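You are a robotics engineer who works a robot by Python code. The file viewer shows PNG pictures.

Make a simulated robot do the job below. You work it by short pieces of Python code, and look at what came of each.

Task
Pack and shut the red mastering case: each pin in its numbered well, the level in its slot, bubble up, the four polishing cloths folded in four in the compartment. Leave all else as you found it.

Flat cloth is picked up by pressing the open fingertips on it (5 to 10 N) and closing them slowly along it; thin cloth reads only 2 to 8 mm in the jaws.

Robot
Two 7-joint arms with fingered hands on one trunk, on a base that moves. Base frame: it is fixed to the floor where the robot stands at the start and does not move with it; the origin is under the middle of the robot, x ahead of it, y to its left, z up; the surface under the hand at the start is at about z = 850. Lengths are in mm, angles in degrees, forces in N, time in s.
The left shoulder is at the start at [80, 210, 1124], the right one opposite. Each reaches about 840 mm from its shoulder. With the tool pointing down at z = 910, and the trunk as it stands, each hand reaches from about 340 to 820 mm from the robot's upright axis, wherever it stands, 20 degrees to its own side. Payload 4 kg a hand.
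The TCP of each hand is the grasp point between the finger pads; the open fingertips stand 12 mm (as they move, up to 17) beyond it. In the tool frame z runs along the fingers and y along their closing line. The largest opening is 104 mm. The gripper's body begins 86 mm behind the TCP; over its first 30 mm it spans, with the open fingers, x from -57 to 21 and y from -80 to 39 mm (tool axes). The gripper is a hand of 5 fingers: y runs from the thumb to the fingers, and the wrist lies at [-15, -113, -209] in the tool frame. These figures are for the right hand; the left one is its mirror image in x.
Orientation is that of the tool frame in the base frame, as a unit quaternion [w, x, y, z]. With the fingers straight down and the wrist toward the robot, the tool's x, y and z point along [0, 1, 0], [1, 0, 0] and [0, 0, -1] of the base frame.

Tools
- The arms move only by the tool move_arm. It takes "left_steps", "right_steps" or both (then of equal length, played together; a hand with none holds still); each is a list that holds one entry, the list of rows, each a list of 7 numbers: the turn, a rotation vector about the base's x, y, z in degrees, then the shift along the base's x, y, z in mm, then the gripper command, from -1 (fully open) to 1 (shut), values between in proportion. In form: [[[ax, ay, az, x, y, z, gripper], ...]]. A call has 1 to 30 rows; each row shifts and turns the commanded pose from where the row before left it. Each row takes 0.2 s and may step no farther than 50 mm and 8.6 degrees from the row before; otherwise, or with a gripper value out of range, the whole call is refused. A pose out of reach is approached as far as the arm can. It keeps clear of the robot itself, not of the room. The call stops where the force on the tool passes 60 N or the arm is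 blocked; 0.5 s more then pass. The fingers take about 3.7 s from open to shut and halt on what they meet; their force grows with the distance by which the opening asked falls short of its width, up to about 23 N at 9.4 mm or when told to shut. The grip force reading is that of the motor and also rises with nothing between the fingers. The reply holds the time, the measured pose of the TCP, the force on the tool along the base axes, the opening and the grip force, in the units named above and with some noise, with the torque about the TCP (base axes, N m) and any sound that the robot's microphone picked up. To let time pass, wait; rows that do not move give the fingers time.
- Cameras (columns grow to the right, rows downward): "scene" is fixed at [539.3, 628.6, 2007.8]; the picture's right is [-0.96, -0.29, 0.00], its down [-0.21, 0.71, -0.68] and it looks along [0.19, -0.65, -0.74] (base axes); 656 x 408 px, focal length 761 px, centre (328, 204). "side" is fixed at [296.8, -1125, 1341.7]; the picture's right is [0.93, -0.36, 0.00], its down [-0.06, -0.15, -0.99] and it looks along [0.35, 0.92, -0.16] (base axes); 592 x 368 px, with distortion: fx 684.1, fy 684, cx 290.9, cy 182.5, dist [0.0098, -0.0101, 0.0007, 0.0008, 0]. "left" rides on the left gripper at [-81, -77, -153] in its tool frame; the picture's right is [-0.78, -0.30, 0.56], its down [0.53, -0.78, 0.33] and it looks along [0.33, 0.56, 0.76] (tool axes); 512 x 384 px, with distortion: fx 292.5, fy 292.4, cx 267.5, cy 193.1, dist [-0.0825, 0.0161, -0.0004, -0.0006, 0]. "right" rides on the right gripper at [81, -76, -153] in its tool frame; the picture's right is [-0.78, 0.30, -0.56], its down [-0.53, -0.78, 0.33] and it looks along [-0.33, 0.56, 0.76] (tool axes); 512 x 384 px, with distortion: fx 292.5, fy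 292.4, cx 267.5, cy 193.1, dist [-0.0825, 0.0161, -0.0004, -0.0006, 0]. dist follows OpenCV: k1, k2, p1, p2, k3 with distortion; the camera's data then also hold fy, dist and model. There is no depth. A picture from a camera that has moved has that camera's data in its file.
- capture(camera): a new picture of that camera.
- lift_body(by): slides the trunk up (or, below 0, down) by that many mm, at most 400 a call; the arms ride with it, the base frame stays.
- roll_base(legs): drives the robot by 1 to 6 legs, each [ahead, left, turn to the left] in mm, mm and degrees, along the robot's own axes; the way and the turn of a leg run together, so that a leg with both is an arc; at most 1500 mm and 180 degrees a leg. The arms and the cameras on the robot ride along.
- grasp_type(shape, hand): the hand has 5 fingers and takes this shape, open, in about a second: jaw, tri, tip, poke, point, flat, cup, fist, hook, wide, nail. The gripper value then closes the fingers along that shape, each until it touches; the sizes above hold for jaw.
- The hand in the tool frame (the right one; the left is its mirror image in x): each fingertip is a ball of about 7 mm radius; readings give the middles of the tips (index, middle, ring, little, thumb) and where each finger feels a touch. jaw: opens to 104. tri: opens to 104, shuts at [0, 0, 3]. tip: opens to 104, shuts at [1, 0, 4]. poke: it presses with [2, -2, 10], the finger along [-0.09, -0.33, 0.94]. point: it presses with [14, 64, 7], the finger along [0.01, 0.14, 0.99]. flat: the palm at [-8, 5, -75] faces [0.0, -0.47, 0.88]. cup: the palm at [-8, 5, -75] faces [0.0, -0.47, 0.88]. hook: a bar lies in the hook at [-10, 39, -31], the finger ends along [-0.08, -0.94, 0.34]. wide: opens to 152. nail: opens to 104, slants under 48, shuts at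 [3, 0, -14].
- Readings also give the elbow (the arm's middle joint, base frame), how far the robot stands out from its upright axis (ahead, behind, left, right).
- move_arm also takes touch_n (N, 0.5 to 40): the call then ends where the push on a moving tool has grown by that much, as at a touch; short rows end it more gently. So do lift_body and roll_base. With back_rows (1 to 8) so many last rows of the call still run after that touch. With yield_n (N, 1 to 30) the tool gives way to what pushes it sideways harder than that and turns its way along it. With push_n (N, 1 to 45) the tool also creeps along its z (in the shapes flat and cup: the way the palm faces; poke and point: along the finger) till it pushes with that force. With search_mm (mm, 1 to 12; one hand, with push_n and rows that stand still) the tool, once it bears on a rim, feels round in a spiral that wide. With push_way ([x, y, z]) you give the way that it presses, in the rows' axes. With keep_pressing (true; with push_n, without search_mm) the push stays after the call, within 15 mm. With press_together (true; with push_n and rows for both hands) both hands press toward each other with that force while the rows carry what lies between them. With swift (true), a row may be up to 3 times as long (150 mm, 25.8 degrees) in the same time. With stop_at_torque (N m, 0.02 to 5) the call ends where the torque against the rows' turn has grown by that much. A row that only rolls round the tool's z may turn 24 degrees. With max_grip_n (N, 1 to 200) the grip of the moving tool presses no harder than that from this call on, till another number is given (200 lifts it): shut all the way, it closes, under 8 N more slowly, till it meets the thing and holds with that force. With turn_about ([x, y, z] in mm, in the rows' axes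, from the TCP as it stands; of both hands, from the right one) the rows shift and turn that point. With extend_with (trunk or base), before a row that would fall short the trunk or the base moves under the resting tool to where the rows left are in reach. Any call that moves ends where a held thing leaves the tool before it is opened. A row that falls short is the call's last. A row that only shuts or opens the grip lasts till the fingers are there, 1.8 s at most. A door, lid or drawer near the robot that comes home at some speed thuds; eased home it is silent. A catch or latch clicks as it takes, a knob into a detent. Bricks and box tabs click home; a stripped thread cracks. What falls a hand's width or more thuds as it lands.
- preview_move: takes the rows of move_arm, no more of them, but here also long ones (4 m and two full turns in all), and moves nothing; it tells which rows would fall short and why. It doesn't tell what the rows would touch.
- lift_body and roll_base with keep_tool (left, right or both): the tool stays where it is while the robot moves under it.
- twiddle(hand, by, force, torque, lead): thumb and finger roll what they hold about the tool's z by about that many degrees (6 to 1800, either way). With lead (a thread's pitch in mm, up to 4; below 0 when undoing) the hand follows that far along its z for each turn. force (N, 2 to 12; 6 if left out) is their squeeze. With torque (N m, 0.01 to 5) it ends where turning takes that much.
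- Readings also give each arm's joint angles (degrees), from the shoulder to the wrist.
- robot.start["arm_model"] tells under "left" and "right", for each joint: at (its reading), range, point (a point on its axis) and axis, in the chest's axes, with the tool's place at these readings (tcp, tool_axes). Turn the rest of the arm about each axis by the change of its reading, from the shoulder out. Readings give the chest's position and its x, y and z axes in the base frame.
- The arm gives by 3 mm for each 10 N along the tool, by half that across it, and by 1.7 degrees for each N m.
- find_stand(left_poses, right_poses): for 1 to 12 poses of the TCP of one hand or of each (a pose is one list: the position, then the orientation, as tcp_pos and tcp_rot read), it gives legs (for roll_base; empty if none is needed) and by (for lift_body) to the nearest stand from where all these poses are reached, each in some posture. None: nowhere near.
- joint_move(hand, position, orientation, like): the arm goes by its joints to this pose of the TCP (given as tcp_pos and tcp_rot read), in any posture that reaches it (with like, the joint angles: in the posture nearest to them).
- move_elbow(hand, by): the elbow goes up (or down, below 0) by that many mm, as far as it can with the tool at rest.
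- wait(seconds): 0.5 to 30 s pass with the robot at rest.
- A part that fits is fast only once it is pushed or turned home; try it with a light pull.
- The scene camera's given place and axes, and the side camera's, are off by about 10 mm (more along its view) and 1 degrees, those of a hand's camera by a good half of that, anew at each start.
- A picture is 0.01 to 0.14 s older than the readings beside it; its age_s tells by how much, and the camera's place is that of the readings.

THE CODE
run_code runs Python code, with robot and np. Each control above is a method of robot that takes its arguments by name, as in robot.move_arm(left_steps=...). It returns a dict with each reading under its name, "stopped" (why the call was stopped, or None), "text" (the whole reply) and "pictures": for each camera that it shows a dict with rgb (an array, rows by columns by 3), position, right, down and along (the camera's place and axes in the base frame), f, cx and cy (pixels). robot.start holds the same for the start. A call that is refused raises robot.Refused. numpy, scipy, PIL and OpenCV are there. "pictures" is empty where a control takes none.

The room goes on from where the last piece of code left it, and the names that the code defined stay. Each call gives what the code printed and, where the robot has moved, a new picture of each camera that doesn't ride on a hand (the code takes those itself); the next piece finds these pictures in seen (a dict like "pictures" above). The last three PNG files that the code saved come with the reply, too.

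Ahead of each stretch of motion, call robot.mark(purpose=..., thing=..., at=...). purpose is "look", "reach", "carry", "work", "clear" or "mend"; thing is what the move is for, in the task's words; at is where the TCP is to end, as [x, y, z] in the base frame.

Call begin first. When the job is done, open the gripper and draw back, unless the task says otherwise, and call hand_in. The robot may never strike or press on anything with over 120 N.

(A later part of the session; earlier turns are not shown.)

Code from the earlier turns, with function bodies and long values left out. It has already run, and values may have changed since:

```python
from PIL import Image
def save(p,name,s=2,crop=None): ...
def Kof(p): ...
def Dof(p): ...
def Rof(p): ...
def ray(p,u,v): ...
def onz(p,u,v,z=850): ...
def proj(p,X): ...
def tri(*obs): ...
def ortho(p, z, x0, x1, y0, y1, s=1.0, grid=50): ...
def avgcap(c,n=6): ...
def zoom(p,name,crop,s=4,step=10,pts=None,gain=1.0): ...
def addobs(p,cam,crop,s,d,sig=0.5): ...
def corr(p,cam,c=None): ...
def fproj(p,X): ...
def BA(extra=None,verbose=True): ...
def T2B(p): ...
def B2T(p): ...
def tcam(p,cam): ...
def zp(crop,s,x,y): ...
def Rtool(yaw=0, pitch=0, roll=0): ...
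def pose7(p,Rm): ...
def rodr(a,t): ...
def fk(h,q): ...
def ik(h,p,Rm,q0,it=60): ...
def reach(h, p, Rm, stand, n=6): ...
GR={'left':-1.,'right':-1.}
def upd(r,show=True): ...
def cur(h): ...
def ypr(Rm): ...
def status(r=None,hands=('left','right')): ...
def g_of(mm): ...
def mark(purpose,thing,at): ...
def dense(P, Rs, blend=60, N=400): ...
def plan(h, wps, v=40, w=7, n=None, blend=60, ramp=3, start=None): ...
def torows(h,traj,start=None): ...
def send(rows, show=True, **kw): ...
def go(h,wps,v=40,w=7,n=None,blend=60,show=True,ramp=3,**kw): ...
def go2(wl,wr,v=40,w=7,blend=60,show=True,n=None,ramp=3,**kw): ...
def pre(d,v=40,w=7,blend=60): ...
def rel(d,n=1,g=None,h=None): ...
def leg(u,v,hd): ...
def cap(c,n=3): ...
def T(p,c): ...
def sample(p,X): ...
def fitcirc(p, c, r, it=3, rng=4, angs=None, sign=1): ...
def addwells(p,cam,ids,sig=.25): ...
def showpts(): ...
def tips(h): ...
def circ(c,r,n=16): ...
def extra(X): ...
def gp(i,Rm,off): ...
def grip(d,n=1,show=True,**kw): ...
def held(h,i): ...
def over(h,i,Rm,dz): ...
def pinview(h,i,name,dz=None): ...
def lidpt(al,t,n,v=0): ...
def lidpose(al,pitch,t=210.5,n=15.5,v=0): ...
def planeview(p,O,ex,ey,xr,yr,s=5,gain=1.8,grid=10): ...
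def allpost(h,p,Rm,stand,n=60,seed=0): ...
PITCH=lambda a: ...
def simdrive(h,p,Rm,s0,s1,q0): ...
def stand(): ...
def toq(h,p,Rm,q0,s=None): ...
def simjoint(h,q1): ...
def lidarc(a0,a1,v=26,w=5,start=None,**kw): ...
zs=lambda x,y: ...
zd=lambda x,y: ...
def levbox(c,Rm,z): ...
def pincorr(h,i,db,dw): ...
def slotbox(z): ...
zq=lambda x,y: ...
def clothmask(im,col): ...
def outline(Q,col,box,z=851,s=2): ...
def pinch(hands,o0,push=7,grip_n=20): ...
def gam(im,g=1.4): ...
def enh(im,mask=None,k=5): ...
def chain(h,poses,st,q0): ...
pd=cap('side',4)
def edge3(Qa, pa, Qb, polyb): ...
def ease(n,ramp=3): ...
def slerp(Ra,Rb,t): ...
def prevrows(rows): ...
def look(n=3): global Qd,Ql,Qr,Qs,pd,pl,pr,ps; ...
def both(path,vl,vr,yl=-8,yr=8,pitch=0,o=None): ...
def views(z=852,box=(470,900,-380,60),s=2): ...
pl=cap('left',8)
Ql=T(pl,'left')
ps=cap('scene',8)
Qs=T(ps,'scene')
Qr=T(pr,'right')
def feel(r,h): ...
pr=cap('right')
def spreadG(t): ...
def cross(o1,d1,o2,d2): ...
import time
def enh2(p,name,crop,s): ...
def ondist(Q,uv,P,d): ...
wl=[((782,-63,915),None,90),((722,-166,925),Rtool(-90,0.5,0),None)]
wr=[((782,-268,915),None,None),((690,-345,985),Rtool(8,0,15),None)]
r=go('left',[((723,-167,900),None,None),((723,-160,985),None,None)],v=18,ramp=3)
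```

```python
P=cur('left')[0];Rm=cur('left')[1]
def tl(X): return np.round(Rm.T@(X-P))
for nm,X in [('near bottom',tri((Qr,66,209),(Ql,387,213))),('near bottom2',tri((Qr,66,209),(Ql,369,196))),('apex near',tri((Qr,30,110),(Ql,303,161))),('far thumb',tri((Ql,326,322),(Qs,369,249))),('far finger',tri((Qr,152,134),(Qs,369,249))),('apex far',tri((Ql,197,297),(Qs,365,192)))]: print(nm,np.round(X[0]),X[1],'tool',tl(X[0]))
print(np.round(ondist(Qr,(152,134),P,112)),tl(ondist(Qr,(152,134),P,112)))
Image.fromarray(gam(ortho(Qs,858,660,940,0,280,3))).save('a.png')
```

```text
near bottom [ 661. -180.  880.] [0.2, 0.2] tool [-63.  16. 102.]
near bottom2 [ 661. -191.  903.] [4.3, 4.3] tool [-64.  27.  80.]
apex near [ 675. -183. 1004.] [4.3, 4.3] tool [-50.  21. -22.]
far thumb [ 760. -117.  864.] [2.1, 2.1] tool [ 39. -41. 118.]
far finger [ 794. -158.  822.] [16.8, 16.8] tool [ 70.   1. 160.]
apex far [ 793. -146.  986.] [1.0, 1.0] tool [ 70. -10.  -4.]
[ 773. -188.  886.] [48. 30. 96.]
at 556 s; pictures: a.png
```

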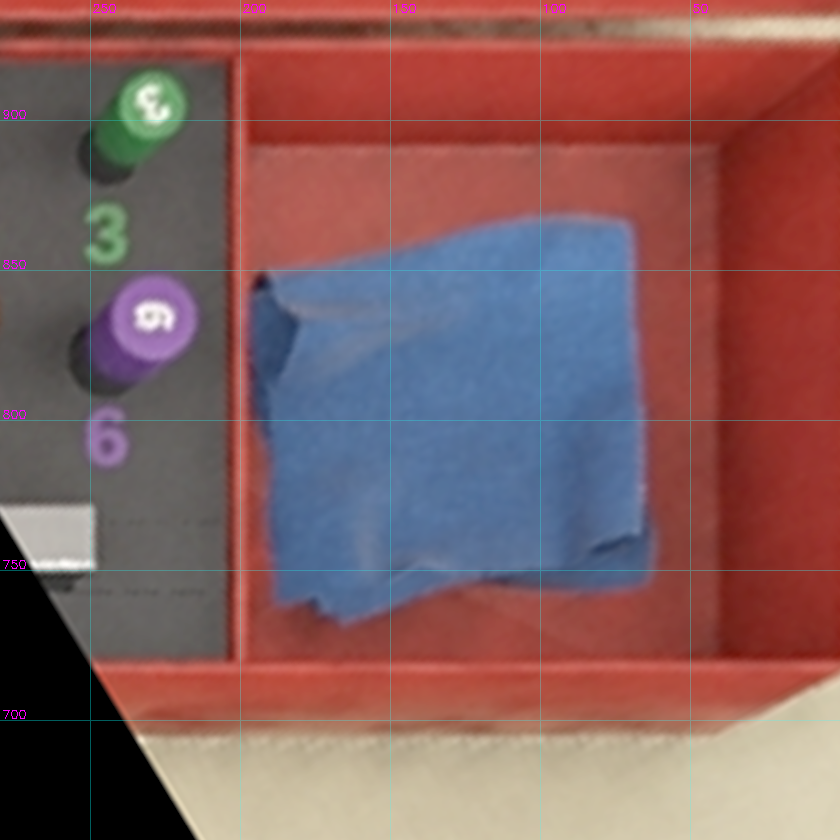

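```python
R0=Rtool(0,0,0)
wl=[((700,-90,1020),Rtool(-48,0,0),None),((660,40,1035),Rtool(-8,0,0),None),((648,134,1005),R0,None),((705,134,975),None,None),((750,134,927),None,None),((790,134,898),None,None),((826,134,888),None,None)]
pre({'left':wl},v=26,w=7,blend=40)
st=stand();chain('left',[(np.array(p,float),Rm if Rm is not None else R0) for p,Rm,_ in wl],st,[12,74,-70,60,92,-71,-46])
```

```text
26 rows: every row is in reach
left fingertips at the last pose, as now bent (base frame): [[843.0, -88.0, 884.0], [846.0, -72.0, 884.0], [846.0, -53.0, 888.0], [851.0, -39.0, 900.0], [830.0, -79.0, 887.0]]
    l [ 700.  -90. 1020.] [-48.  -0.   0.] err 0.0 q [ 30.  76. -77.  90.  70. -67.   9.] elb [ 492.  259. 1156.]
    l [ 660.   40. 1035.] [-8. -0.  0.] err 0.1 q [ 50.  77. -78. 113.  54. -82.  50.] elb [ 424.  331. 1160.]
    l [ 648.  134. 1005.] [ 0. -0.  0.] err 0.0 q [ 67.  72. -82. 115.  51. -77.  44.] elb [ 342.  366. 1136.]
    l [705. 134. 975.] [ 0. -0.  0.] err 0.1 q [ 60.  70. -84. 102.  48. -71.  41.] elb [ 375.  350. 1128.]
    l [750. 134. 927.] [ 0. -0.  0.] err 0.2 q [ 54.  67. -86.  89.  45. -63.  38.] elb [ 398.  330. 1112.]
    l [790. 134. 898.] [ 0. -0.  0.] err 0.1 q [ 47.  66. -86.  77.  45. -57.  35.] elb [ 422.  310. 1107.]
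    l [826. 134. 888.] [ 0. -0.  0.] err 0.0 q [ 41.  67. -84.  65.  48. -53.  31.] elb [ 447.  290. 1112.]
at 556 s; pictures: scene, side
```

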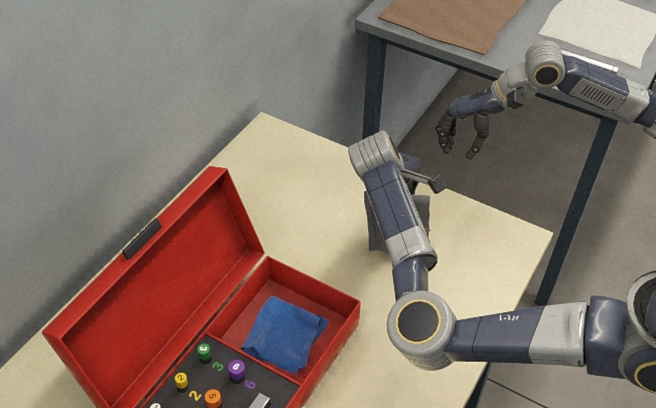

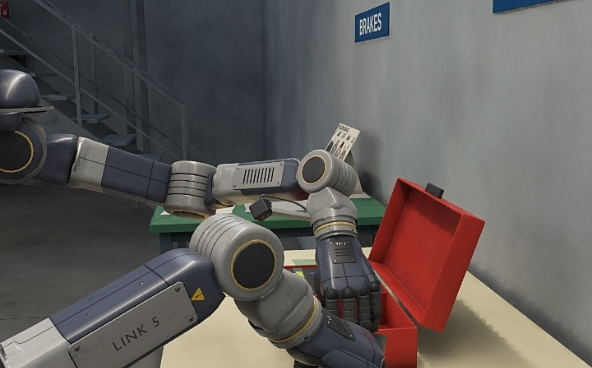

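```python
mark('carry','grey polishing cloth',(826,134,888))
r=go('left',wl[:5],v=26,w=7,blend=40)
look(4)
Image.fromarray(gam(pl['rgb'])).resize((1024,768),Image.BICUBIC).save('a.png')
zoom(ps,'b.png',(220,230,420,408),5,gain=1.4)
zoom(pd,'c.png',(250,250,430,368),6,gain=1.6)
```

```text
> left joints allow a turn about the tool's z of: [130.0, -150.0]
t 561.4 base [ 172.4 -112.8] 0.1 chest z 1230.9
  l [749.7 134.  927. ] [ 0.1 -0.   0. ] F [-1.2  0.9  0.9] gap 5.8 gf 19.9 elb [ 395.  330. 1110.] q [54, 67, -86, 90, 44, -63, 38]
  r [ 690.6 -343.4  985.4] [ 8.2  0.2 15.1] F [0.4 0.2 1.6] gap 29.0 gf 0.0 elb [ 341. -558. 1065.] q [64, 58, -71, 101, 61, -72, 22]
at 562 s; pictures: scene, side, a.png, b.png, c.png
```

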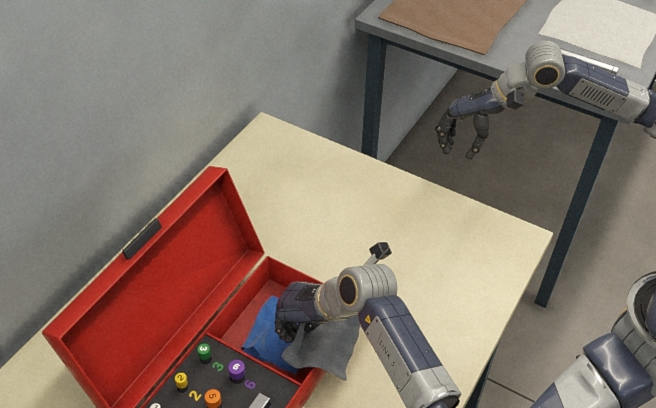

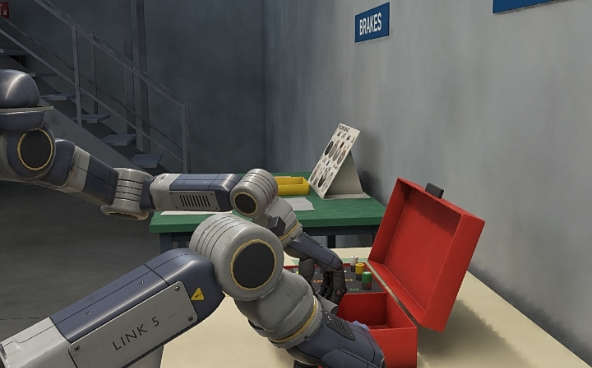

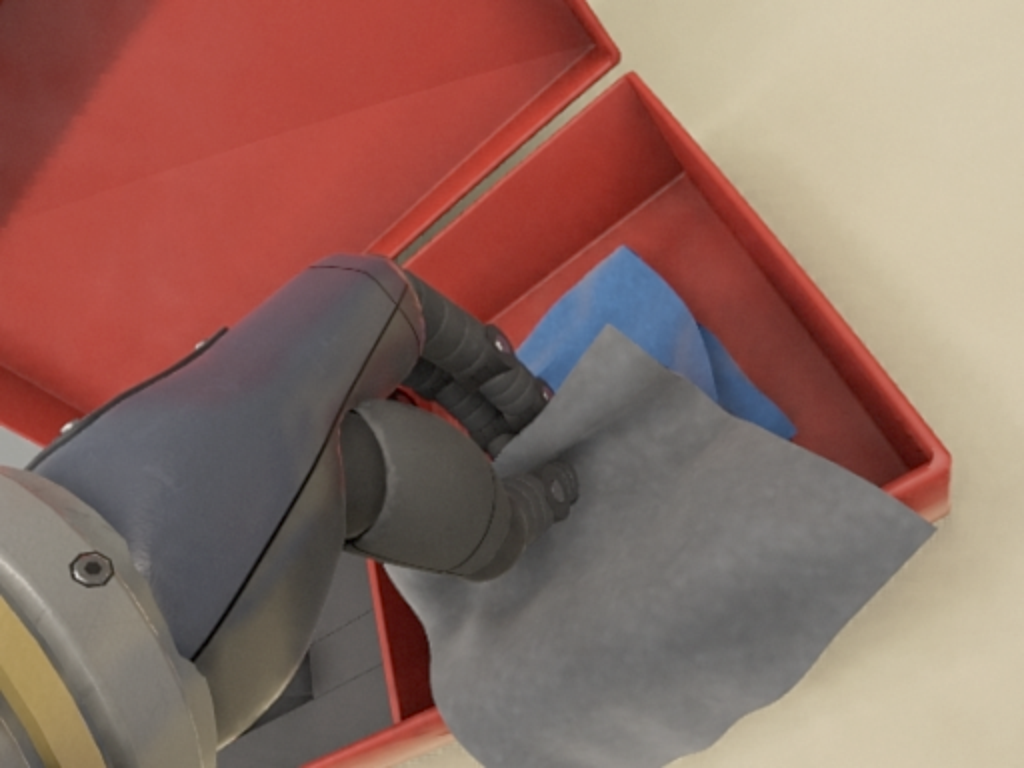

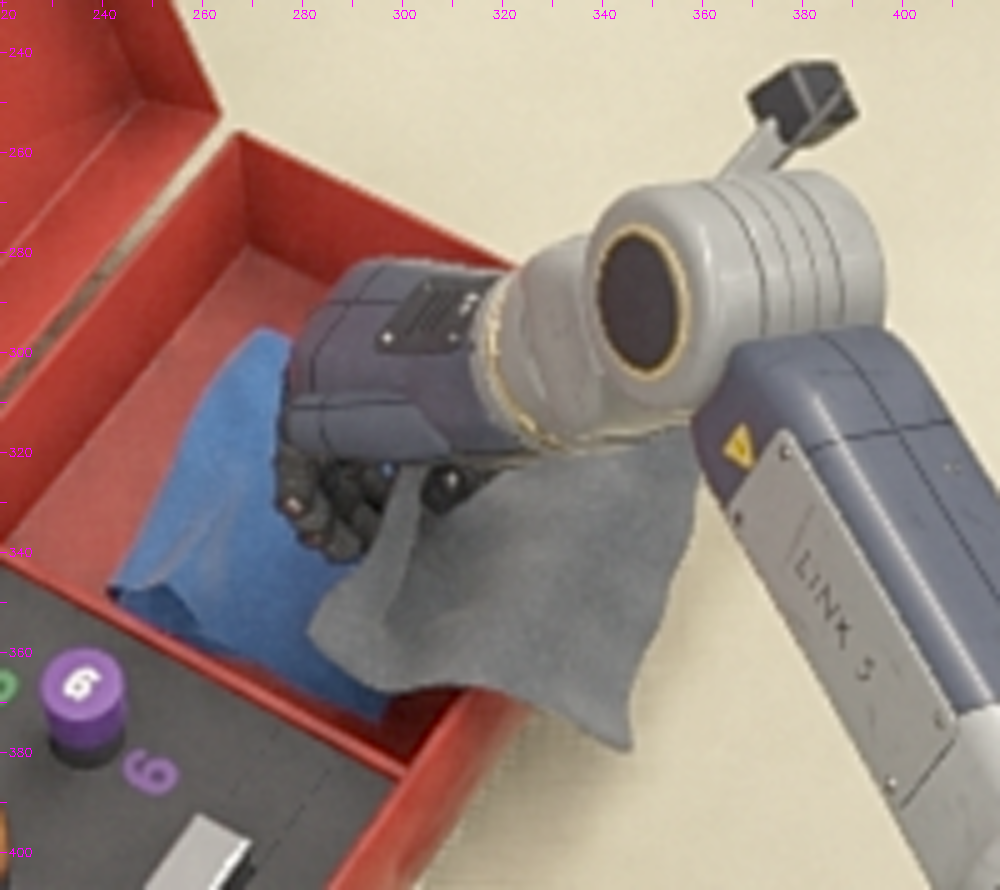

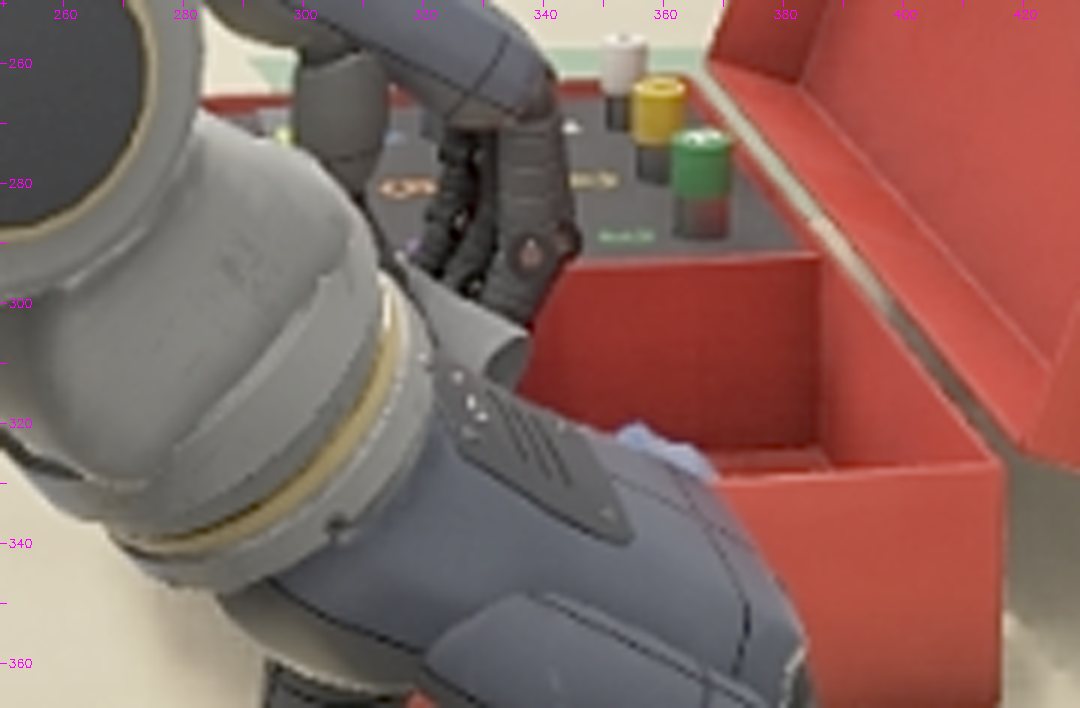

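```python
r=go('left',[((790,132,900),None,None),((828,132,889),None,None)],v=16,blend=30,ramp=2)
time.sleep(0.7);look(4)
Image.fromarray(gam(pl['rgb'])).resize((1024,768),Image.BICUBIC).save('a.png')
zoom(ps,'b.png',(200,230,400,408),5,gain=1.4)
```

```text
> left joints allow a turn about the tool's z of: [70.0, -100.0]
t 563.4 base [ 172.4 -112.8] 0.1 chest z 1230.5
  l [828.7 131.9 889.1] [ 0.1 -0.   0. ] F [-0.8 -0.   0.6] gap 5.8 gf 19.9 elb [ 448.  289. 1110.] q [41, 67, -83, 66, 48, -53, 31]
  r [ 690.6 -343.6  985.4] [ 8.2  0.2 15.1] F [0.4 0.1 1.6] gap 29.0 gf 0.1 elb [ 341. -559. 1065.] q [64, 58, -71, 101, 61, -72, 22]
at 564 s; pictures: scene, side, a.png, b.png
```

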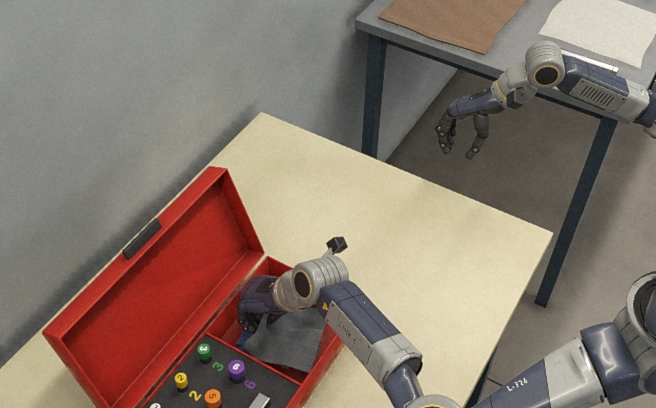

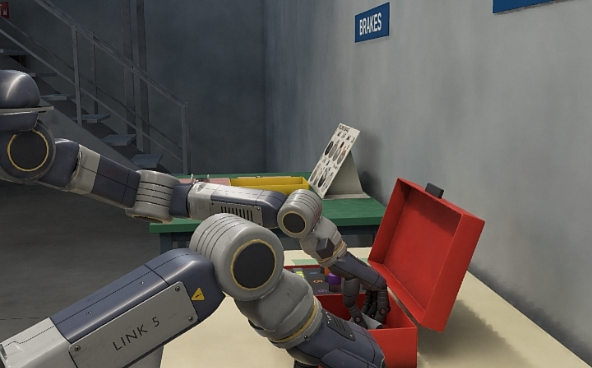

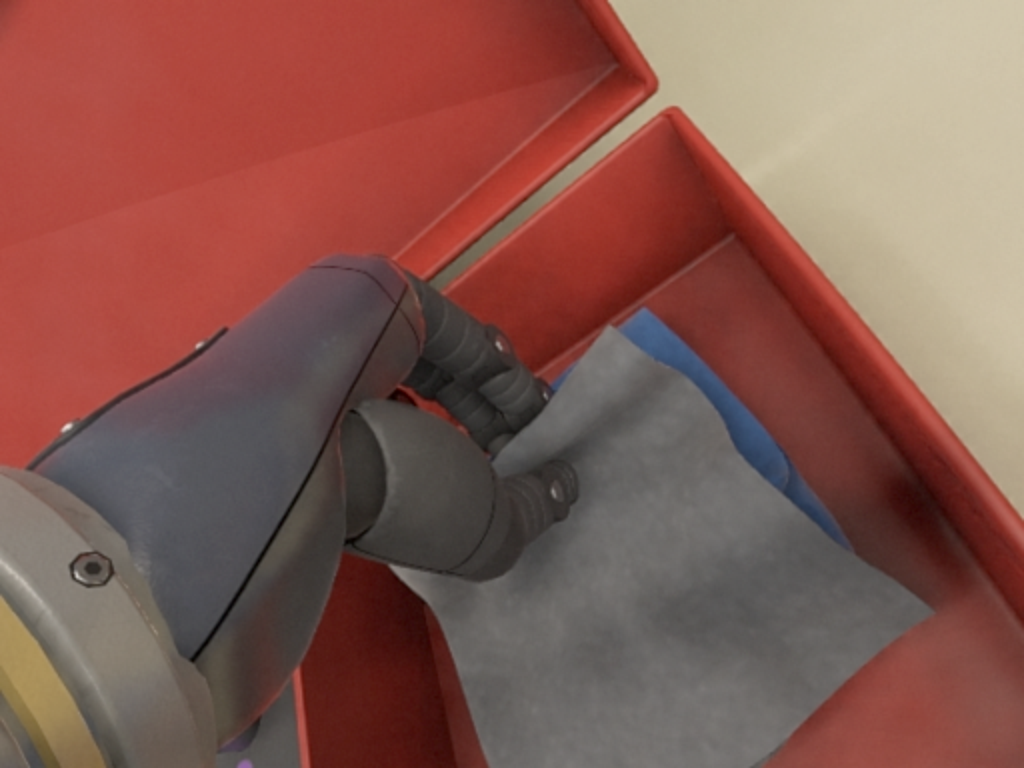

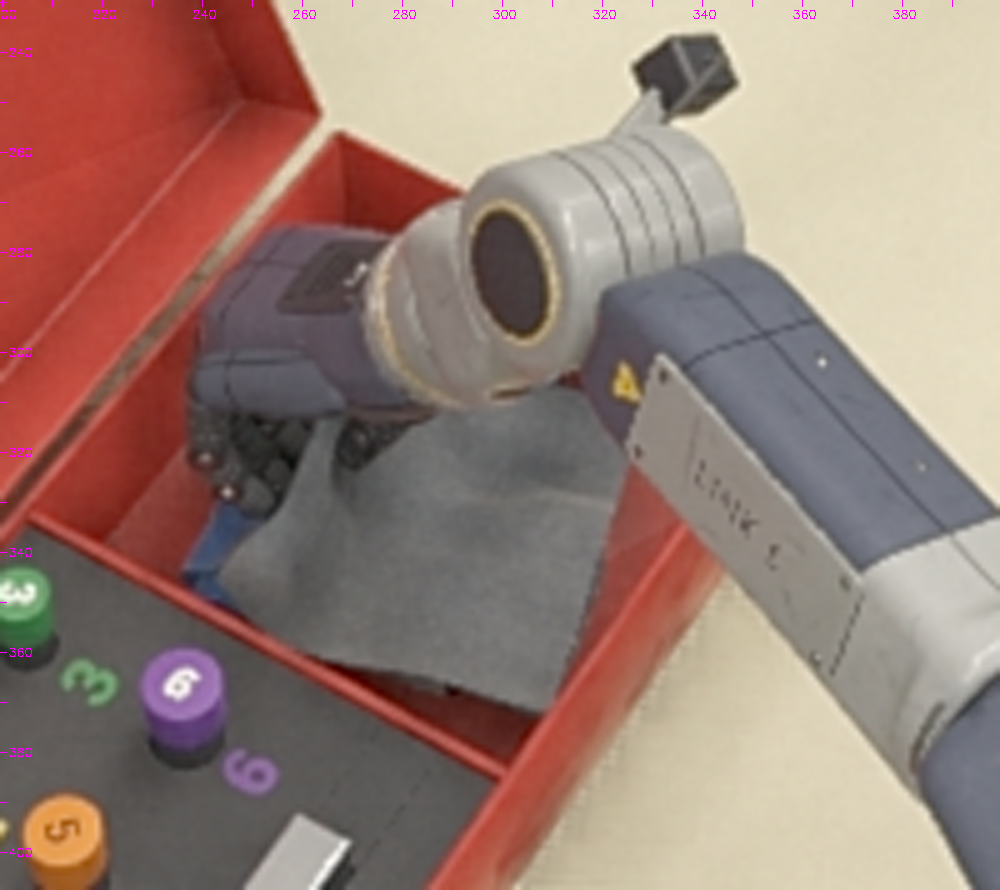

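```python
mark('clear','grey polishing cloth',(760,134,1030))
r=send({'left':rel((1,0,-2),4,g_of(28),'left')},show=False)
r=go('left',[((836,132,912),None,None),((842,132,945),None,None),((770,150,1030),None,44)],v=18,blend=30)
look(4)
Image.fromarray(gam(pl['rgb'])).resize((1024,768),Image.BICUBIC).save('a.png')
Image.fromarray(gam(ortho(Ql,868,660,940,0,280,3))).save('b.png')
zoom(pd,'c.png',(250,250,430,368),6,gain=1.6)
```

```text
> left joints allow a turn about the tool's z of: [110.0, -130.0]
t 568.9 base [ 172.4 -112.8] 0.1 chest z 1230.9
  l [ 770.   150.6 1030.2] [0.1 0.1 0.1] F [-0.3  0.2  0.9] gap 43.5 gf 0.1 elb [ 418.  337. 1167.] q [52, 79, -76, 87, 58, -72, 33]
  r [ 690.6 -343.4  985.4] [ 8.2  0.2 15.1] F [0.3 0.3 1.6] gap 29.0 gf 0.0 elb [ 341. -558. 1065.] q [64, 58, -71, 101, 61, -72, 22]
at 569 s; pictures: scene, side, a.png, b.png, c.png
```

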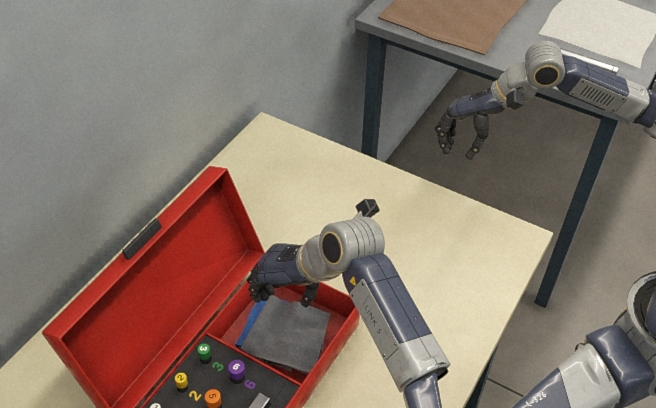

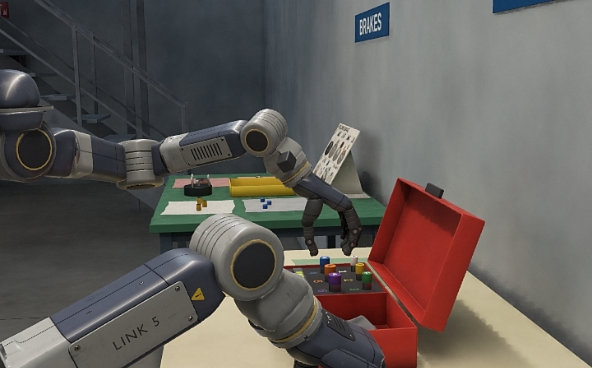

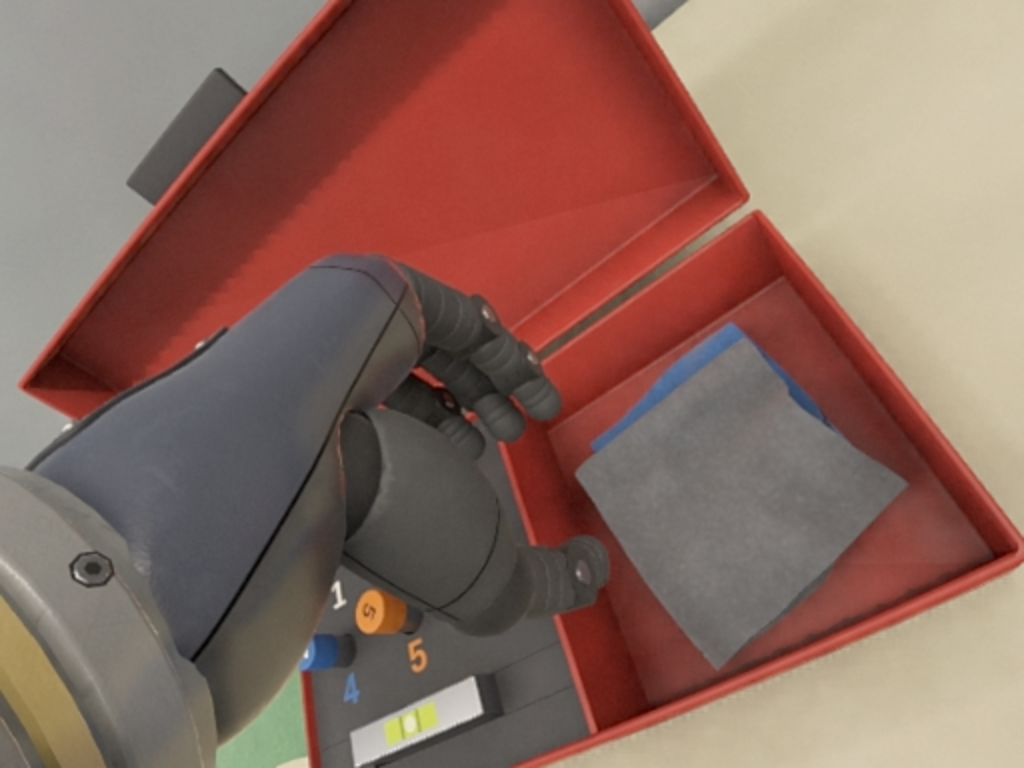

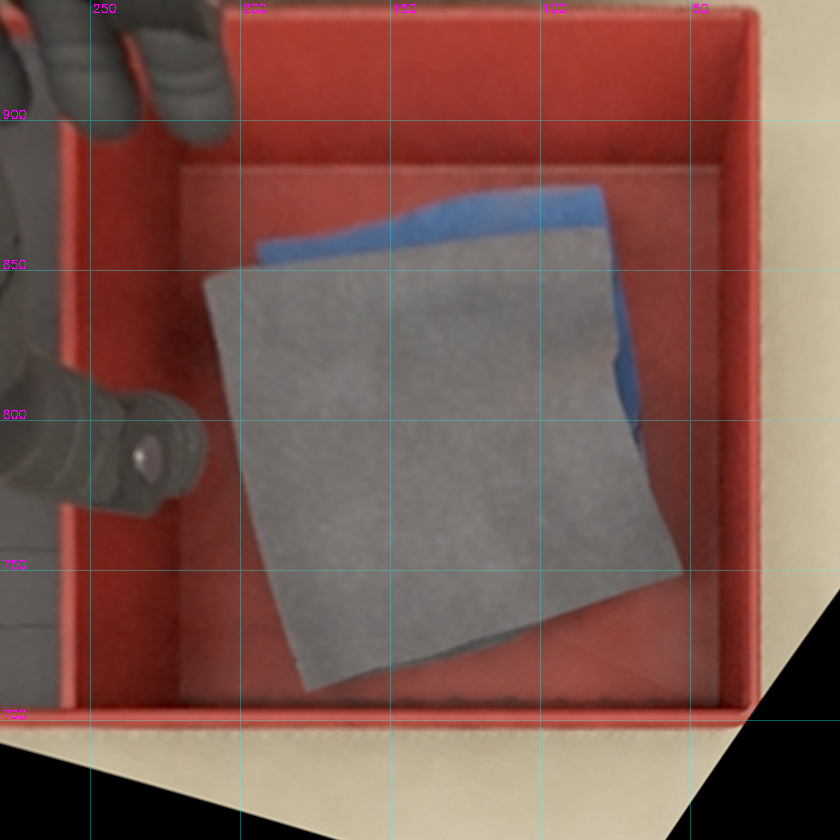

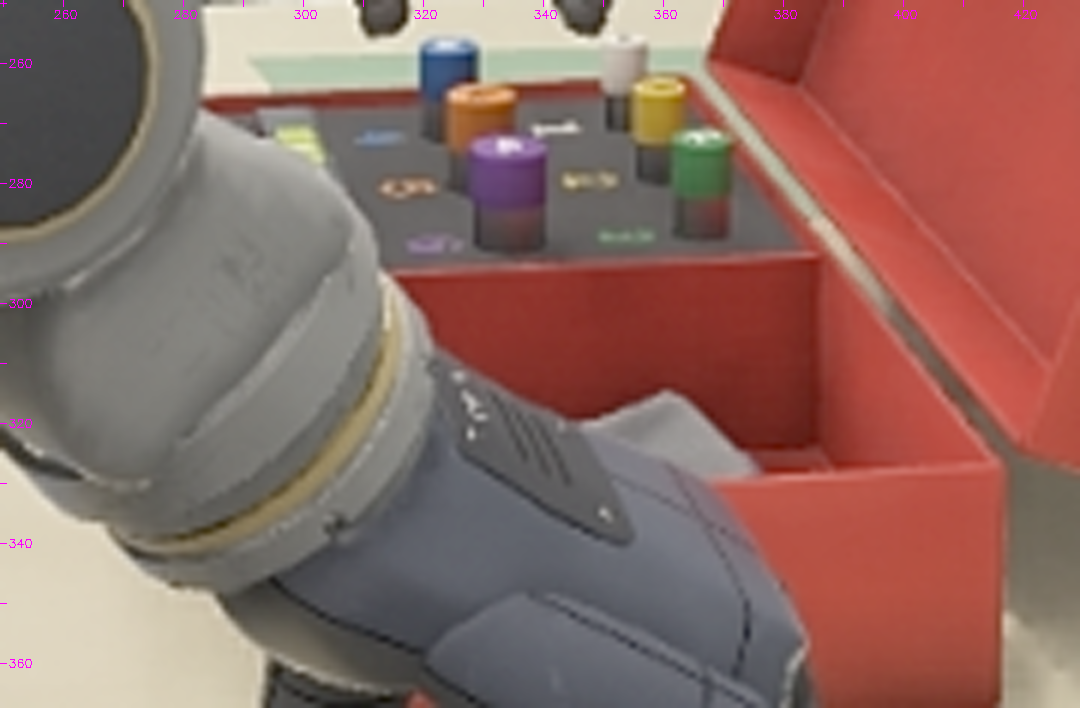

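```python
mark('reach','yellow polishing cloth',(612,480,1000))
wl=[((625,28,1000),Rtool(-8,0.4,0),44)];wr=[((625,-178,1000),Rtool(8,0.4,0),44)]
pre({'left':wl,'right':wr},v=36)
r=go2(wl,wr,v=36)
print(leg(160,545,0))
r=upd(robot.roll_base(legs=[leg(160,545,0)]))
look(5)
views(851,(440,1060,400,800),1.8)
```

```text
9 rows: every row is in reach
left fingertips at the last pose, as now bent (base frame): [[636.0, -147.0, 995.0], [643.0, -132.0, 995.0], [649.0, -116.0, 999.0], [658.0, -103.0, 1011.0], [584.0, -119.0, 996.0]]
right fingertips at the last pose, as now bent (base frame): [[582.0, -327.0, 996.0], [580.0, -344.0, 996.0], [578.0, -360.0, 1000.0], [578.0, -375.0, 1012.0], [537.0, -328.0, 997.0]]
  > left joints allow a turn about the tool's z of: [220.0, -110.0]
  > right joints allow a turn about the tool's z of: [110.0, -220.0]
t 571.9 base [ 172.4 -112.8] 0.1 chest z 1230.5
  l [625.3  28.2 999.2] [-8.   0.5 -0.3] F [-0.6  0.6  2.2] gap 43.5 gf 0.1 elb [ 408.  333. 1134.] q [53, 72, -85, 121, 45, -82, 56]
  r [ 624.2 -178.8  999.5] [8.  0.4 0.1] F [ 0.2 -0.9 -0.3] gap 43.0 gf 0.1 elb [ 467. -486. 1097.] q [32, 64, -78, 116, 36, -94, 62]
[-11.822703524385487, 657.7966714477228, -0.09999999999999964]
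t 575.5 base [158.  539.8] 0.0 chest z 1230.5
  l [615.2 679.8 999. ] [-8.   0.6 -0.4] F [-0.7  0.3  1.3] gap 43.5 gf 0.0 elb [ 399.  983. 1134.] q [52, 72, -85, 121, 45, -82, 56]
  r [ 614.3  472.5 1000. ] [7.8 0.3 0. ] F [1.6 1.4 1.9] gap 43.0 gf 0.1 elb [ 455.  164. 1097.] q [33, 64, -78, 116, 36, -94, 61]
at 575 s; pictures: scene, side, a.png, b.png, c.png
```

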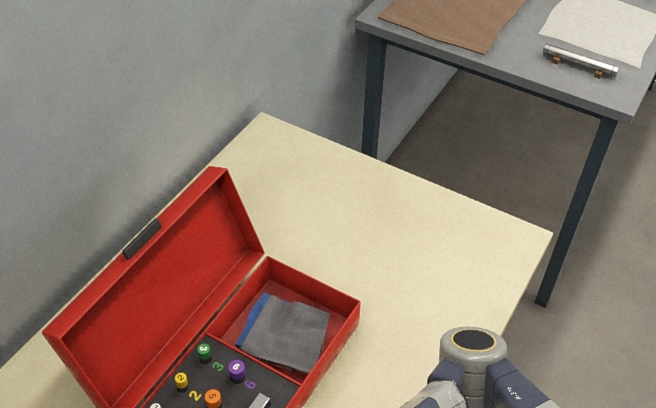

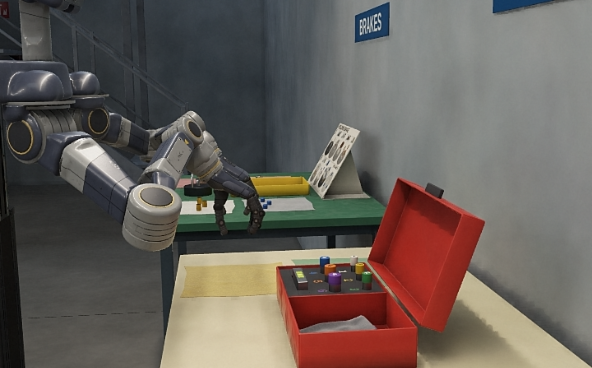

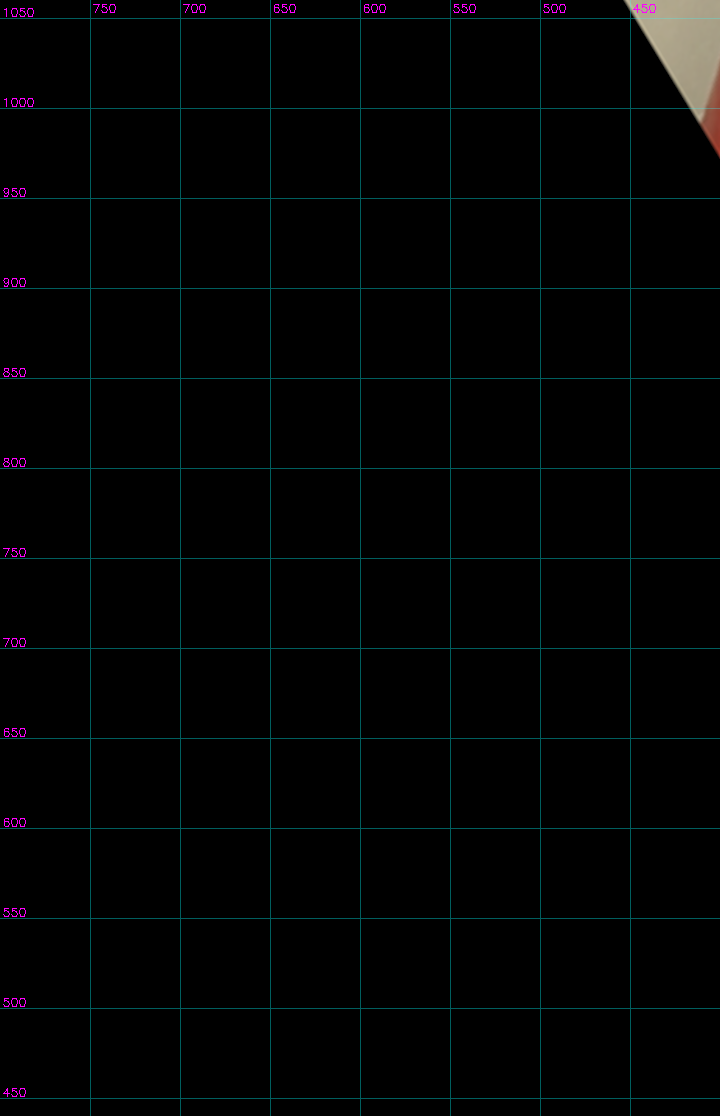

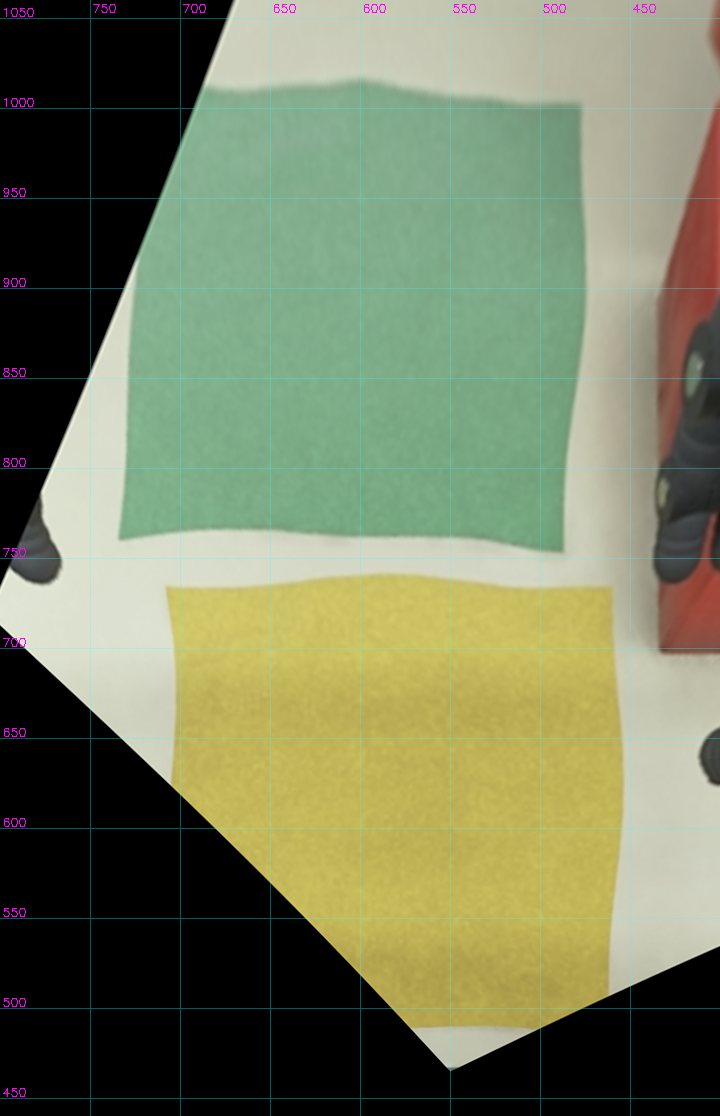

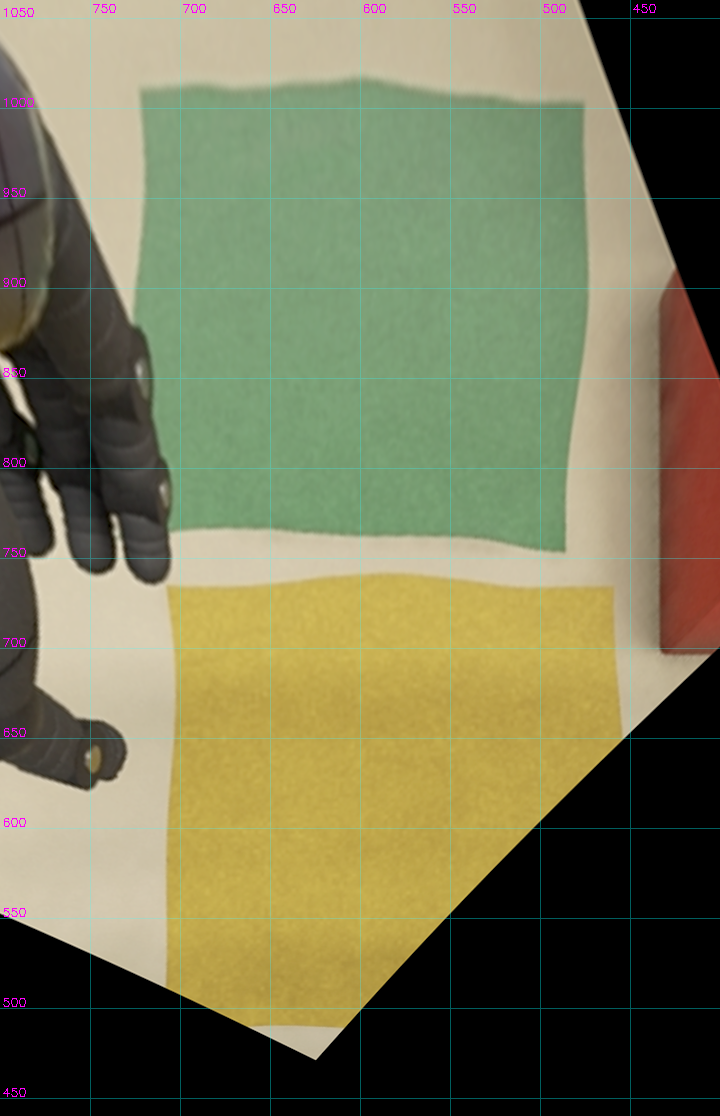

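```python
def first_pinch(col,pl_,pr_,yl=-8,yr=8,v=30):
    th=col+' polishing cloth'
    mark('reach',th,(*pr_,866))
    r=go2([((*pl_,866),Rtool(yl,0.4,0),44)],[((*pr_,866),Rtool(yr,0.4,0),44)],v=v,show=False)
    if r['stopped']: return r
    mark('work',th,(*pr_,861))
    r=send({h:[[0]*6+[GR[h]]]*3 for h in ('left','right')},push_n=6,show=False)
    if r['stopped']: return r
    r=pinch(('left','right'),44,push=6,grip_n=15)
    feel(r,'left');feel(r,'right');return r
def shots():
    Image.fromarray(gam(pr['rgb'])).resize((1024,768),Image.BICUBIC).save('a.png')
    Image.fromarray(gam(pl['rgb'])).resize((1024,768),Image.BICUBIC).save('b.png')
pre({'left':[((612,684,866),Rtool(-8,0.4,0),44)],'right':[((612,478,866),Rtool(8,0.4,0),44)]},v=30)
r=first_pinch('yellow',(612,684),(612,478))
look(4);shots()
```

```text
8 rows: every row is in reach
left fingertips at the last pose, as now bent (base frame): [[789.0, 490.0, 862.0], [795.0, 505.0, 862.0], [802.0, 521.0, 866.0], [810.0, 534.0, 878.0], [737.0, 518.0, 863.0]]
right fingertips at the last pose, as now bent (base frame): [[742.0, 310.0, 862.0], [740.0, 293.0, 862.0], [738.0, 277.0, 866.0], [738.0, 262.0, 878.0], [683.0, 311.0, 863.0]]
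STOPPED: stopped in row 12 (left hand): the held thing left the tool; the commanded pose is now the measured one
  > left joints allow a turn about the tool's z of: [40.0, -120.0]
  > right joints allow a turn about the tool's z of: [60.0, -220.0]
  > stopped in row 12 (left hand): the held thing left the tool; the commanded pose is now the measured one
t 583.9 base [162.4 538.4] 0.0 chest z 1231.0
  l [612.2 682.1 862.2] [-8.   0.8 -0.1] F [0.1 0.3 6.6] gap 0.0 gf 0.0 elb [ 349.  974. 1069.] q [61, 56, -108, 112, 21, -65, 57]
  r [612.9 477.4 861.7] [8.  0.8 0.4] F [0.4 0.7 1.6] gap 10.1 gf 15.0 elb [ 402.  162. 1037.] q [40, 49, -100, 106, 15, -75, 64]
  tips [[-7.0, 8.2, 3.6], [11.3, 5.4, 3.8], [28.0, 3.0, 0.3], [43.4, 3.9, -12.3], [0.9, -3.3, 3.1]] touch None torque(tool) [-0.2 -0.1  0. ] mean F [0.24, -0.01, 5.42]
  tips [[6.8, 12.2, 2.9], [-10.8, 12.8, 3.4], [-28.7, 10.2, -0.3], [-42.6, 12.0, -12.0], [2.4, -2.4, 0.1]] touch None torque(tool) [ 0.1 -0.1  0. ] mean F [2.94, 1.26, 5.7]
at 584 s; pictures: scene, side, a.png, b.png
```

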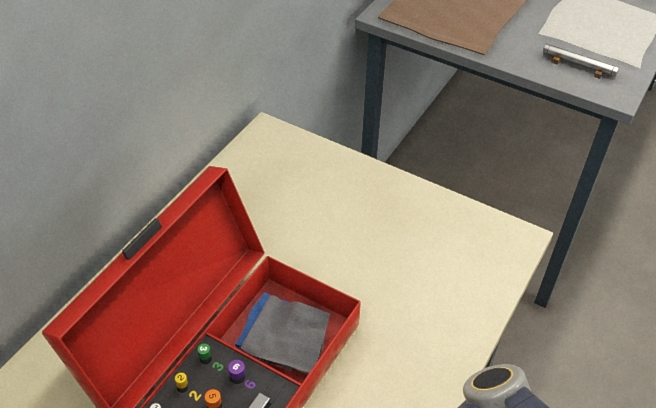

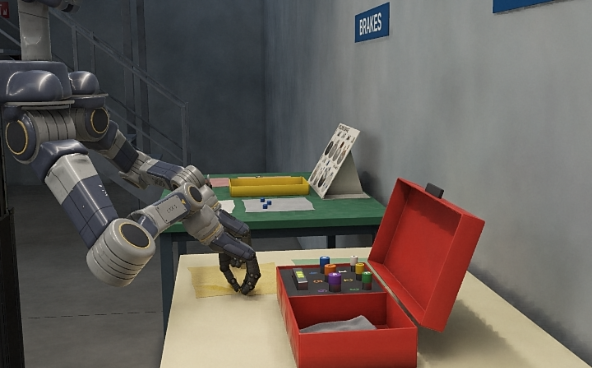

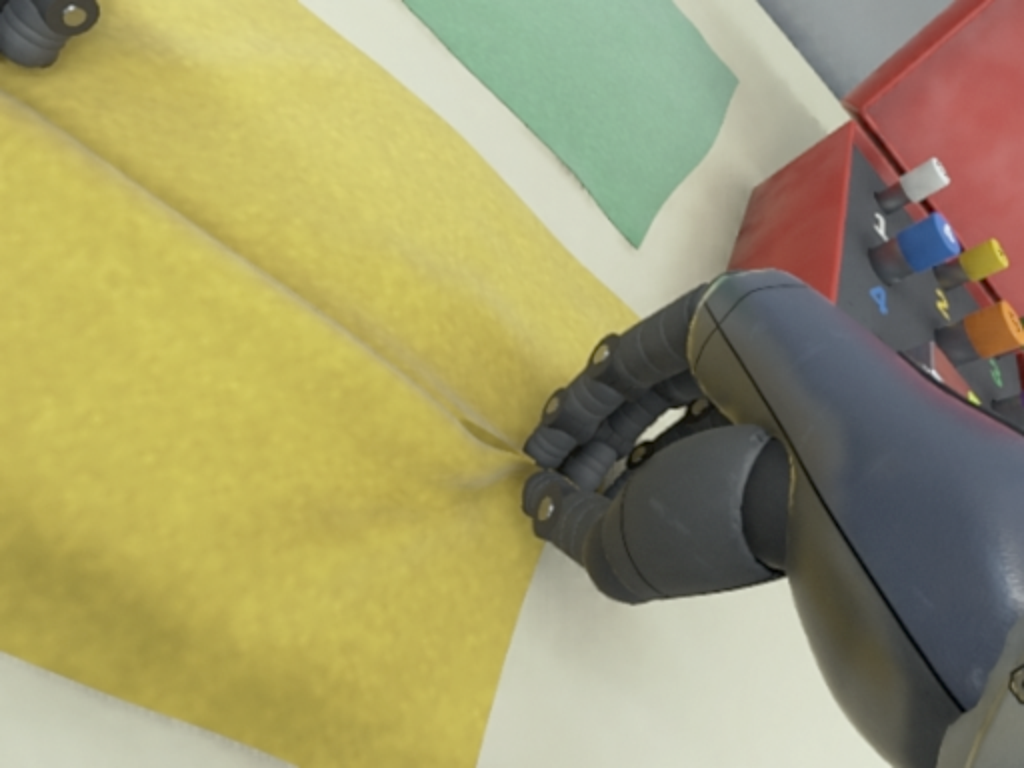

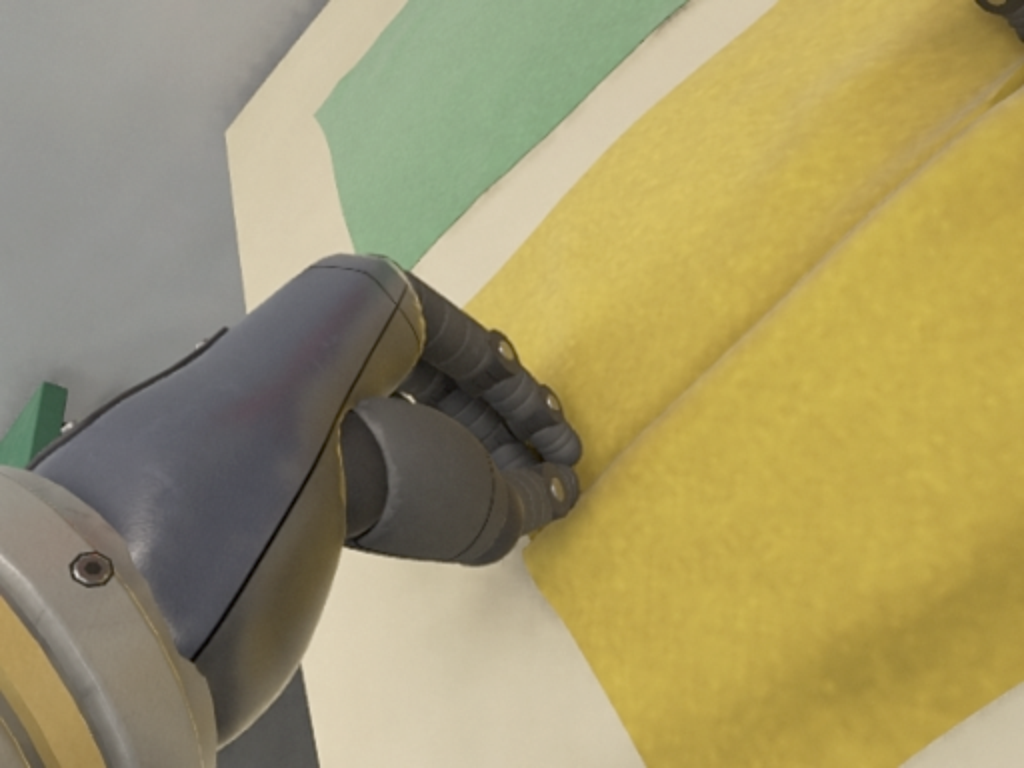

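```python
look(6)
Image.fromarray(gam(ortho(Ql,853,490,740,440,730,3.5,25))).save('a.png')
Image.fromarray(gam(ortho(Qr,853,490,740,440,730,3.5,25))).save('b.png')
zoom(pl,'c.png',(220,180,380,330),6,gain=0.8)
print(np.round(tips('left'),1))
```

```text
[[619.4 674.1 858.7]
 [619.2 692.6 858.5]
 [619.1 709.5 861.9]
 [622.  724.6 874.5]
 [609.1 683.5 859.1]]
at 584 s; pictures: a.png, b.png, c.png
```

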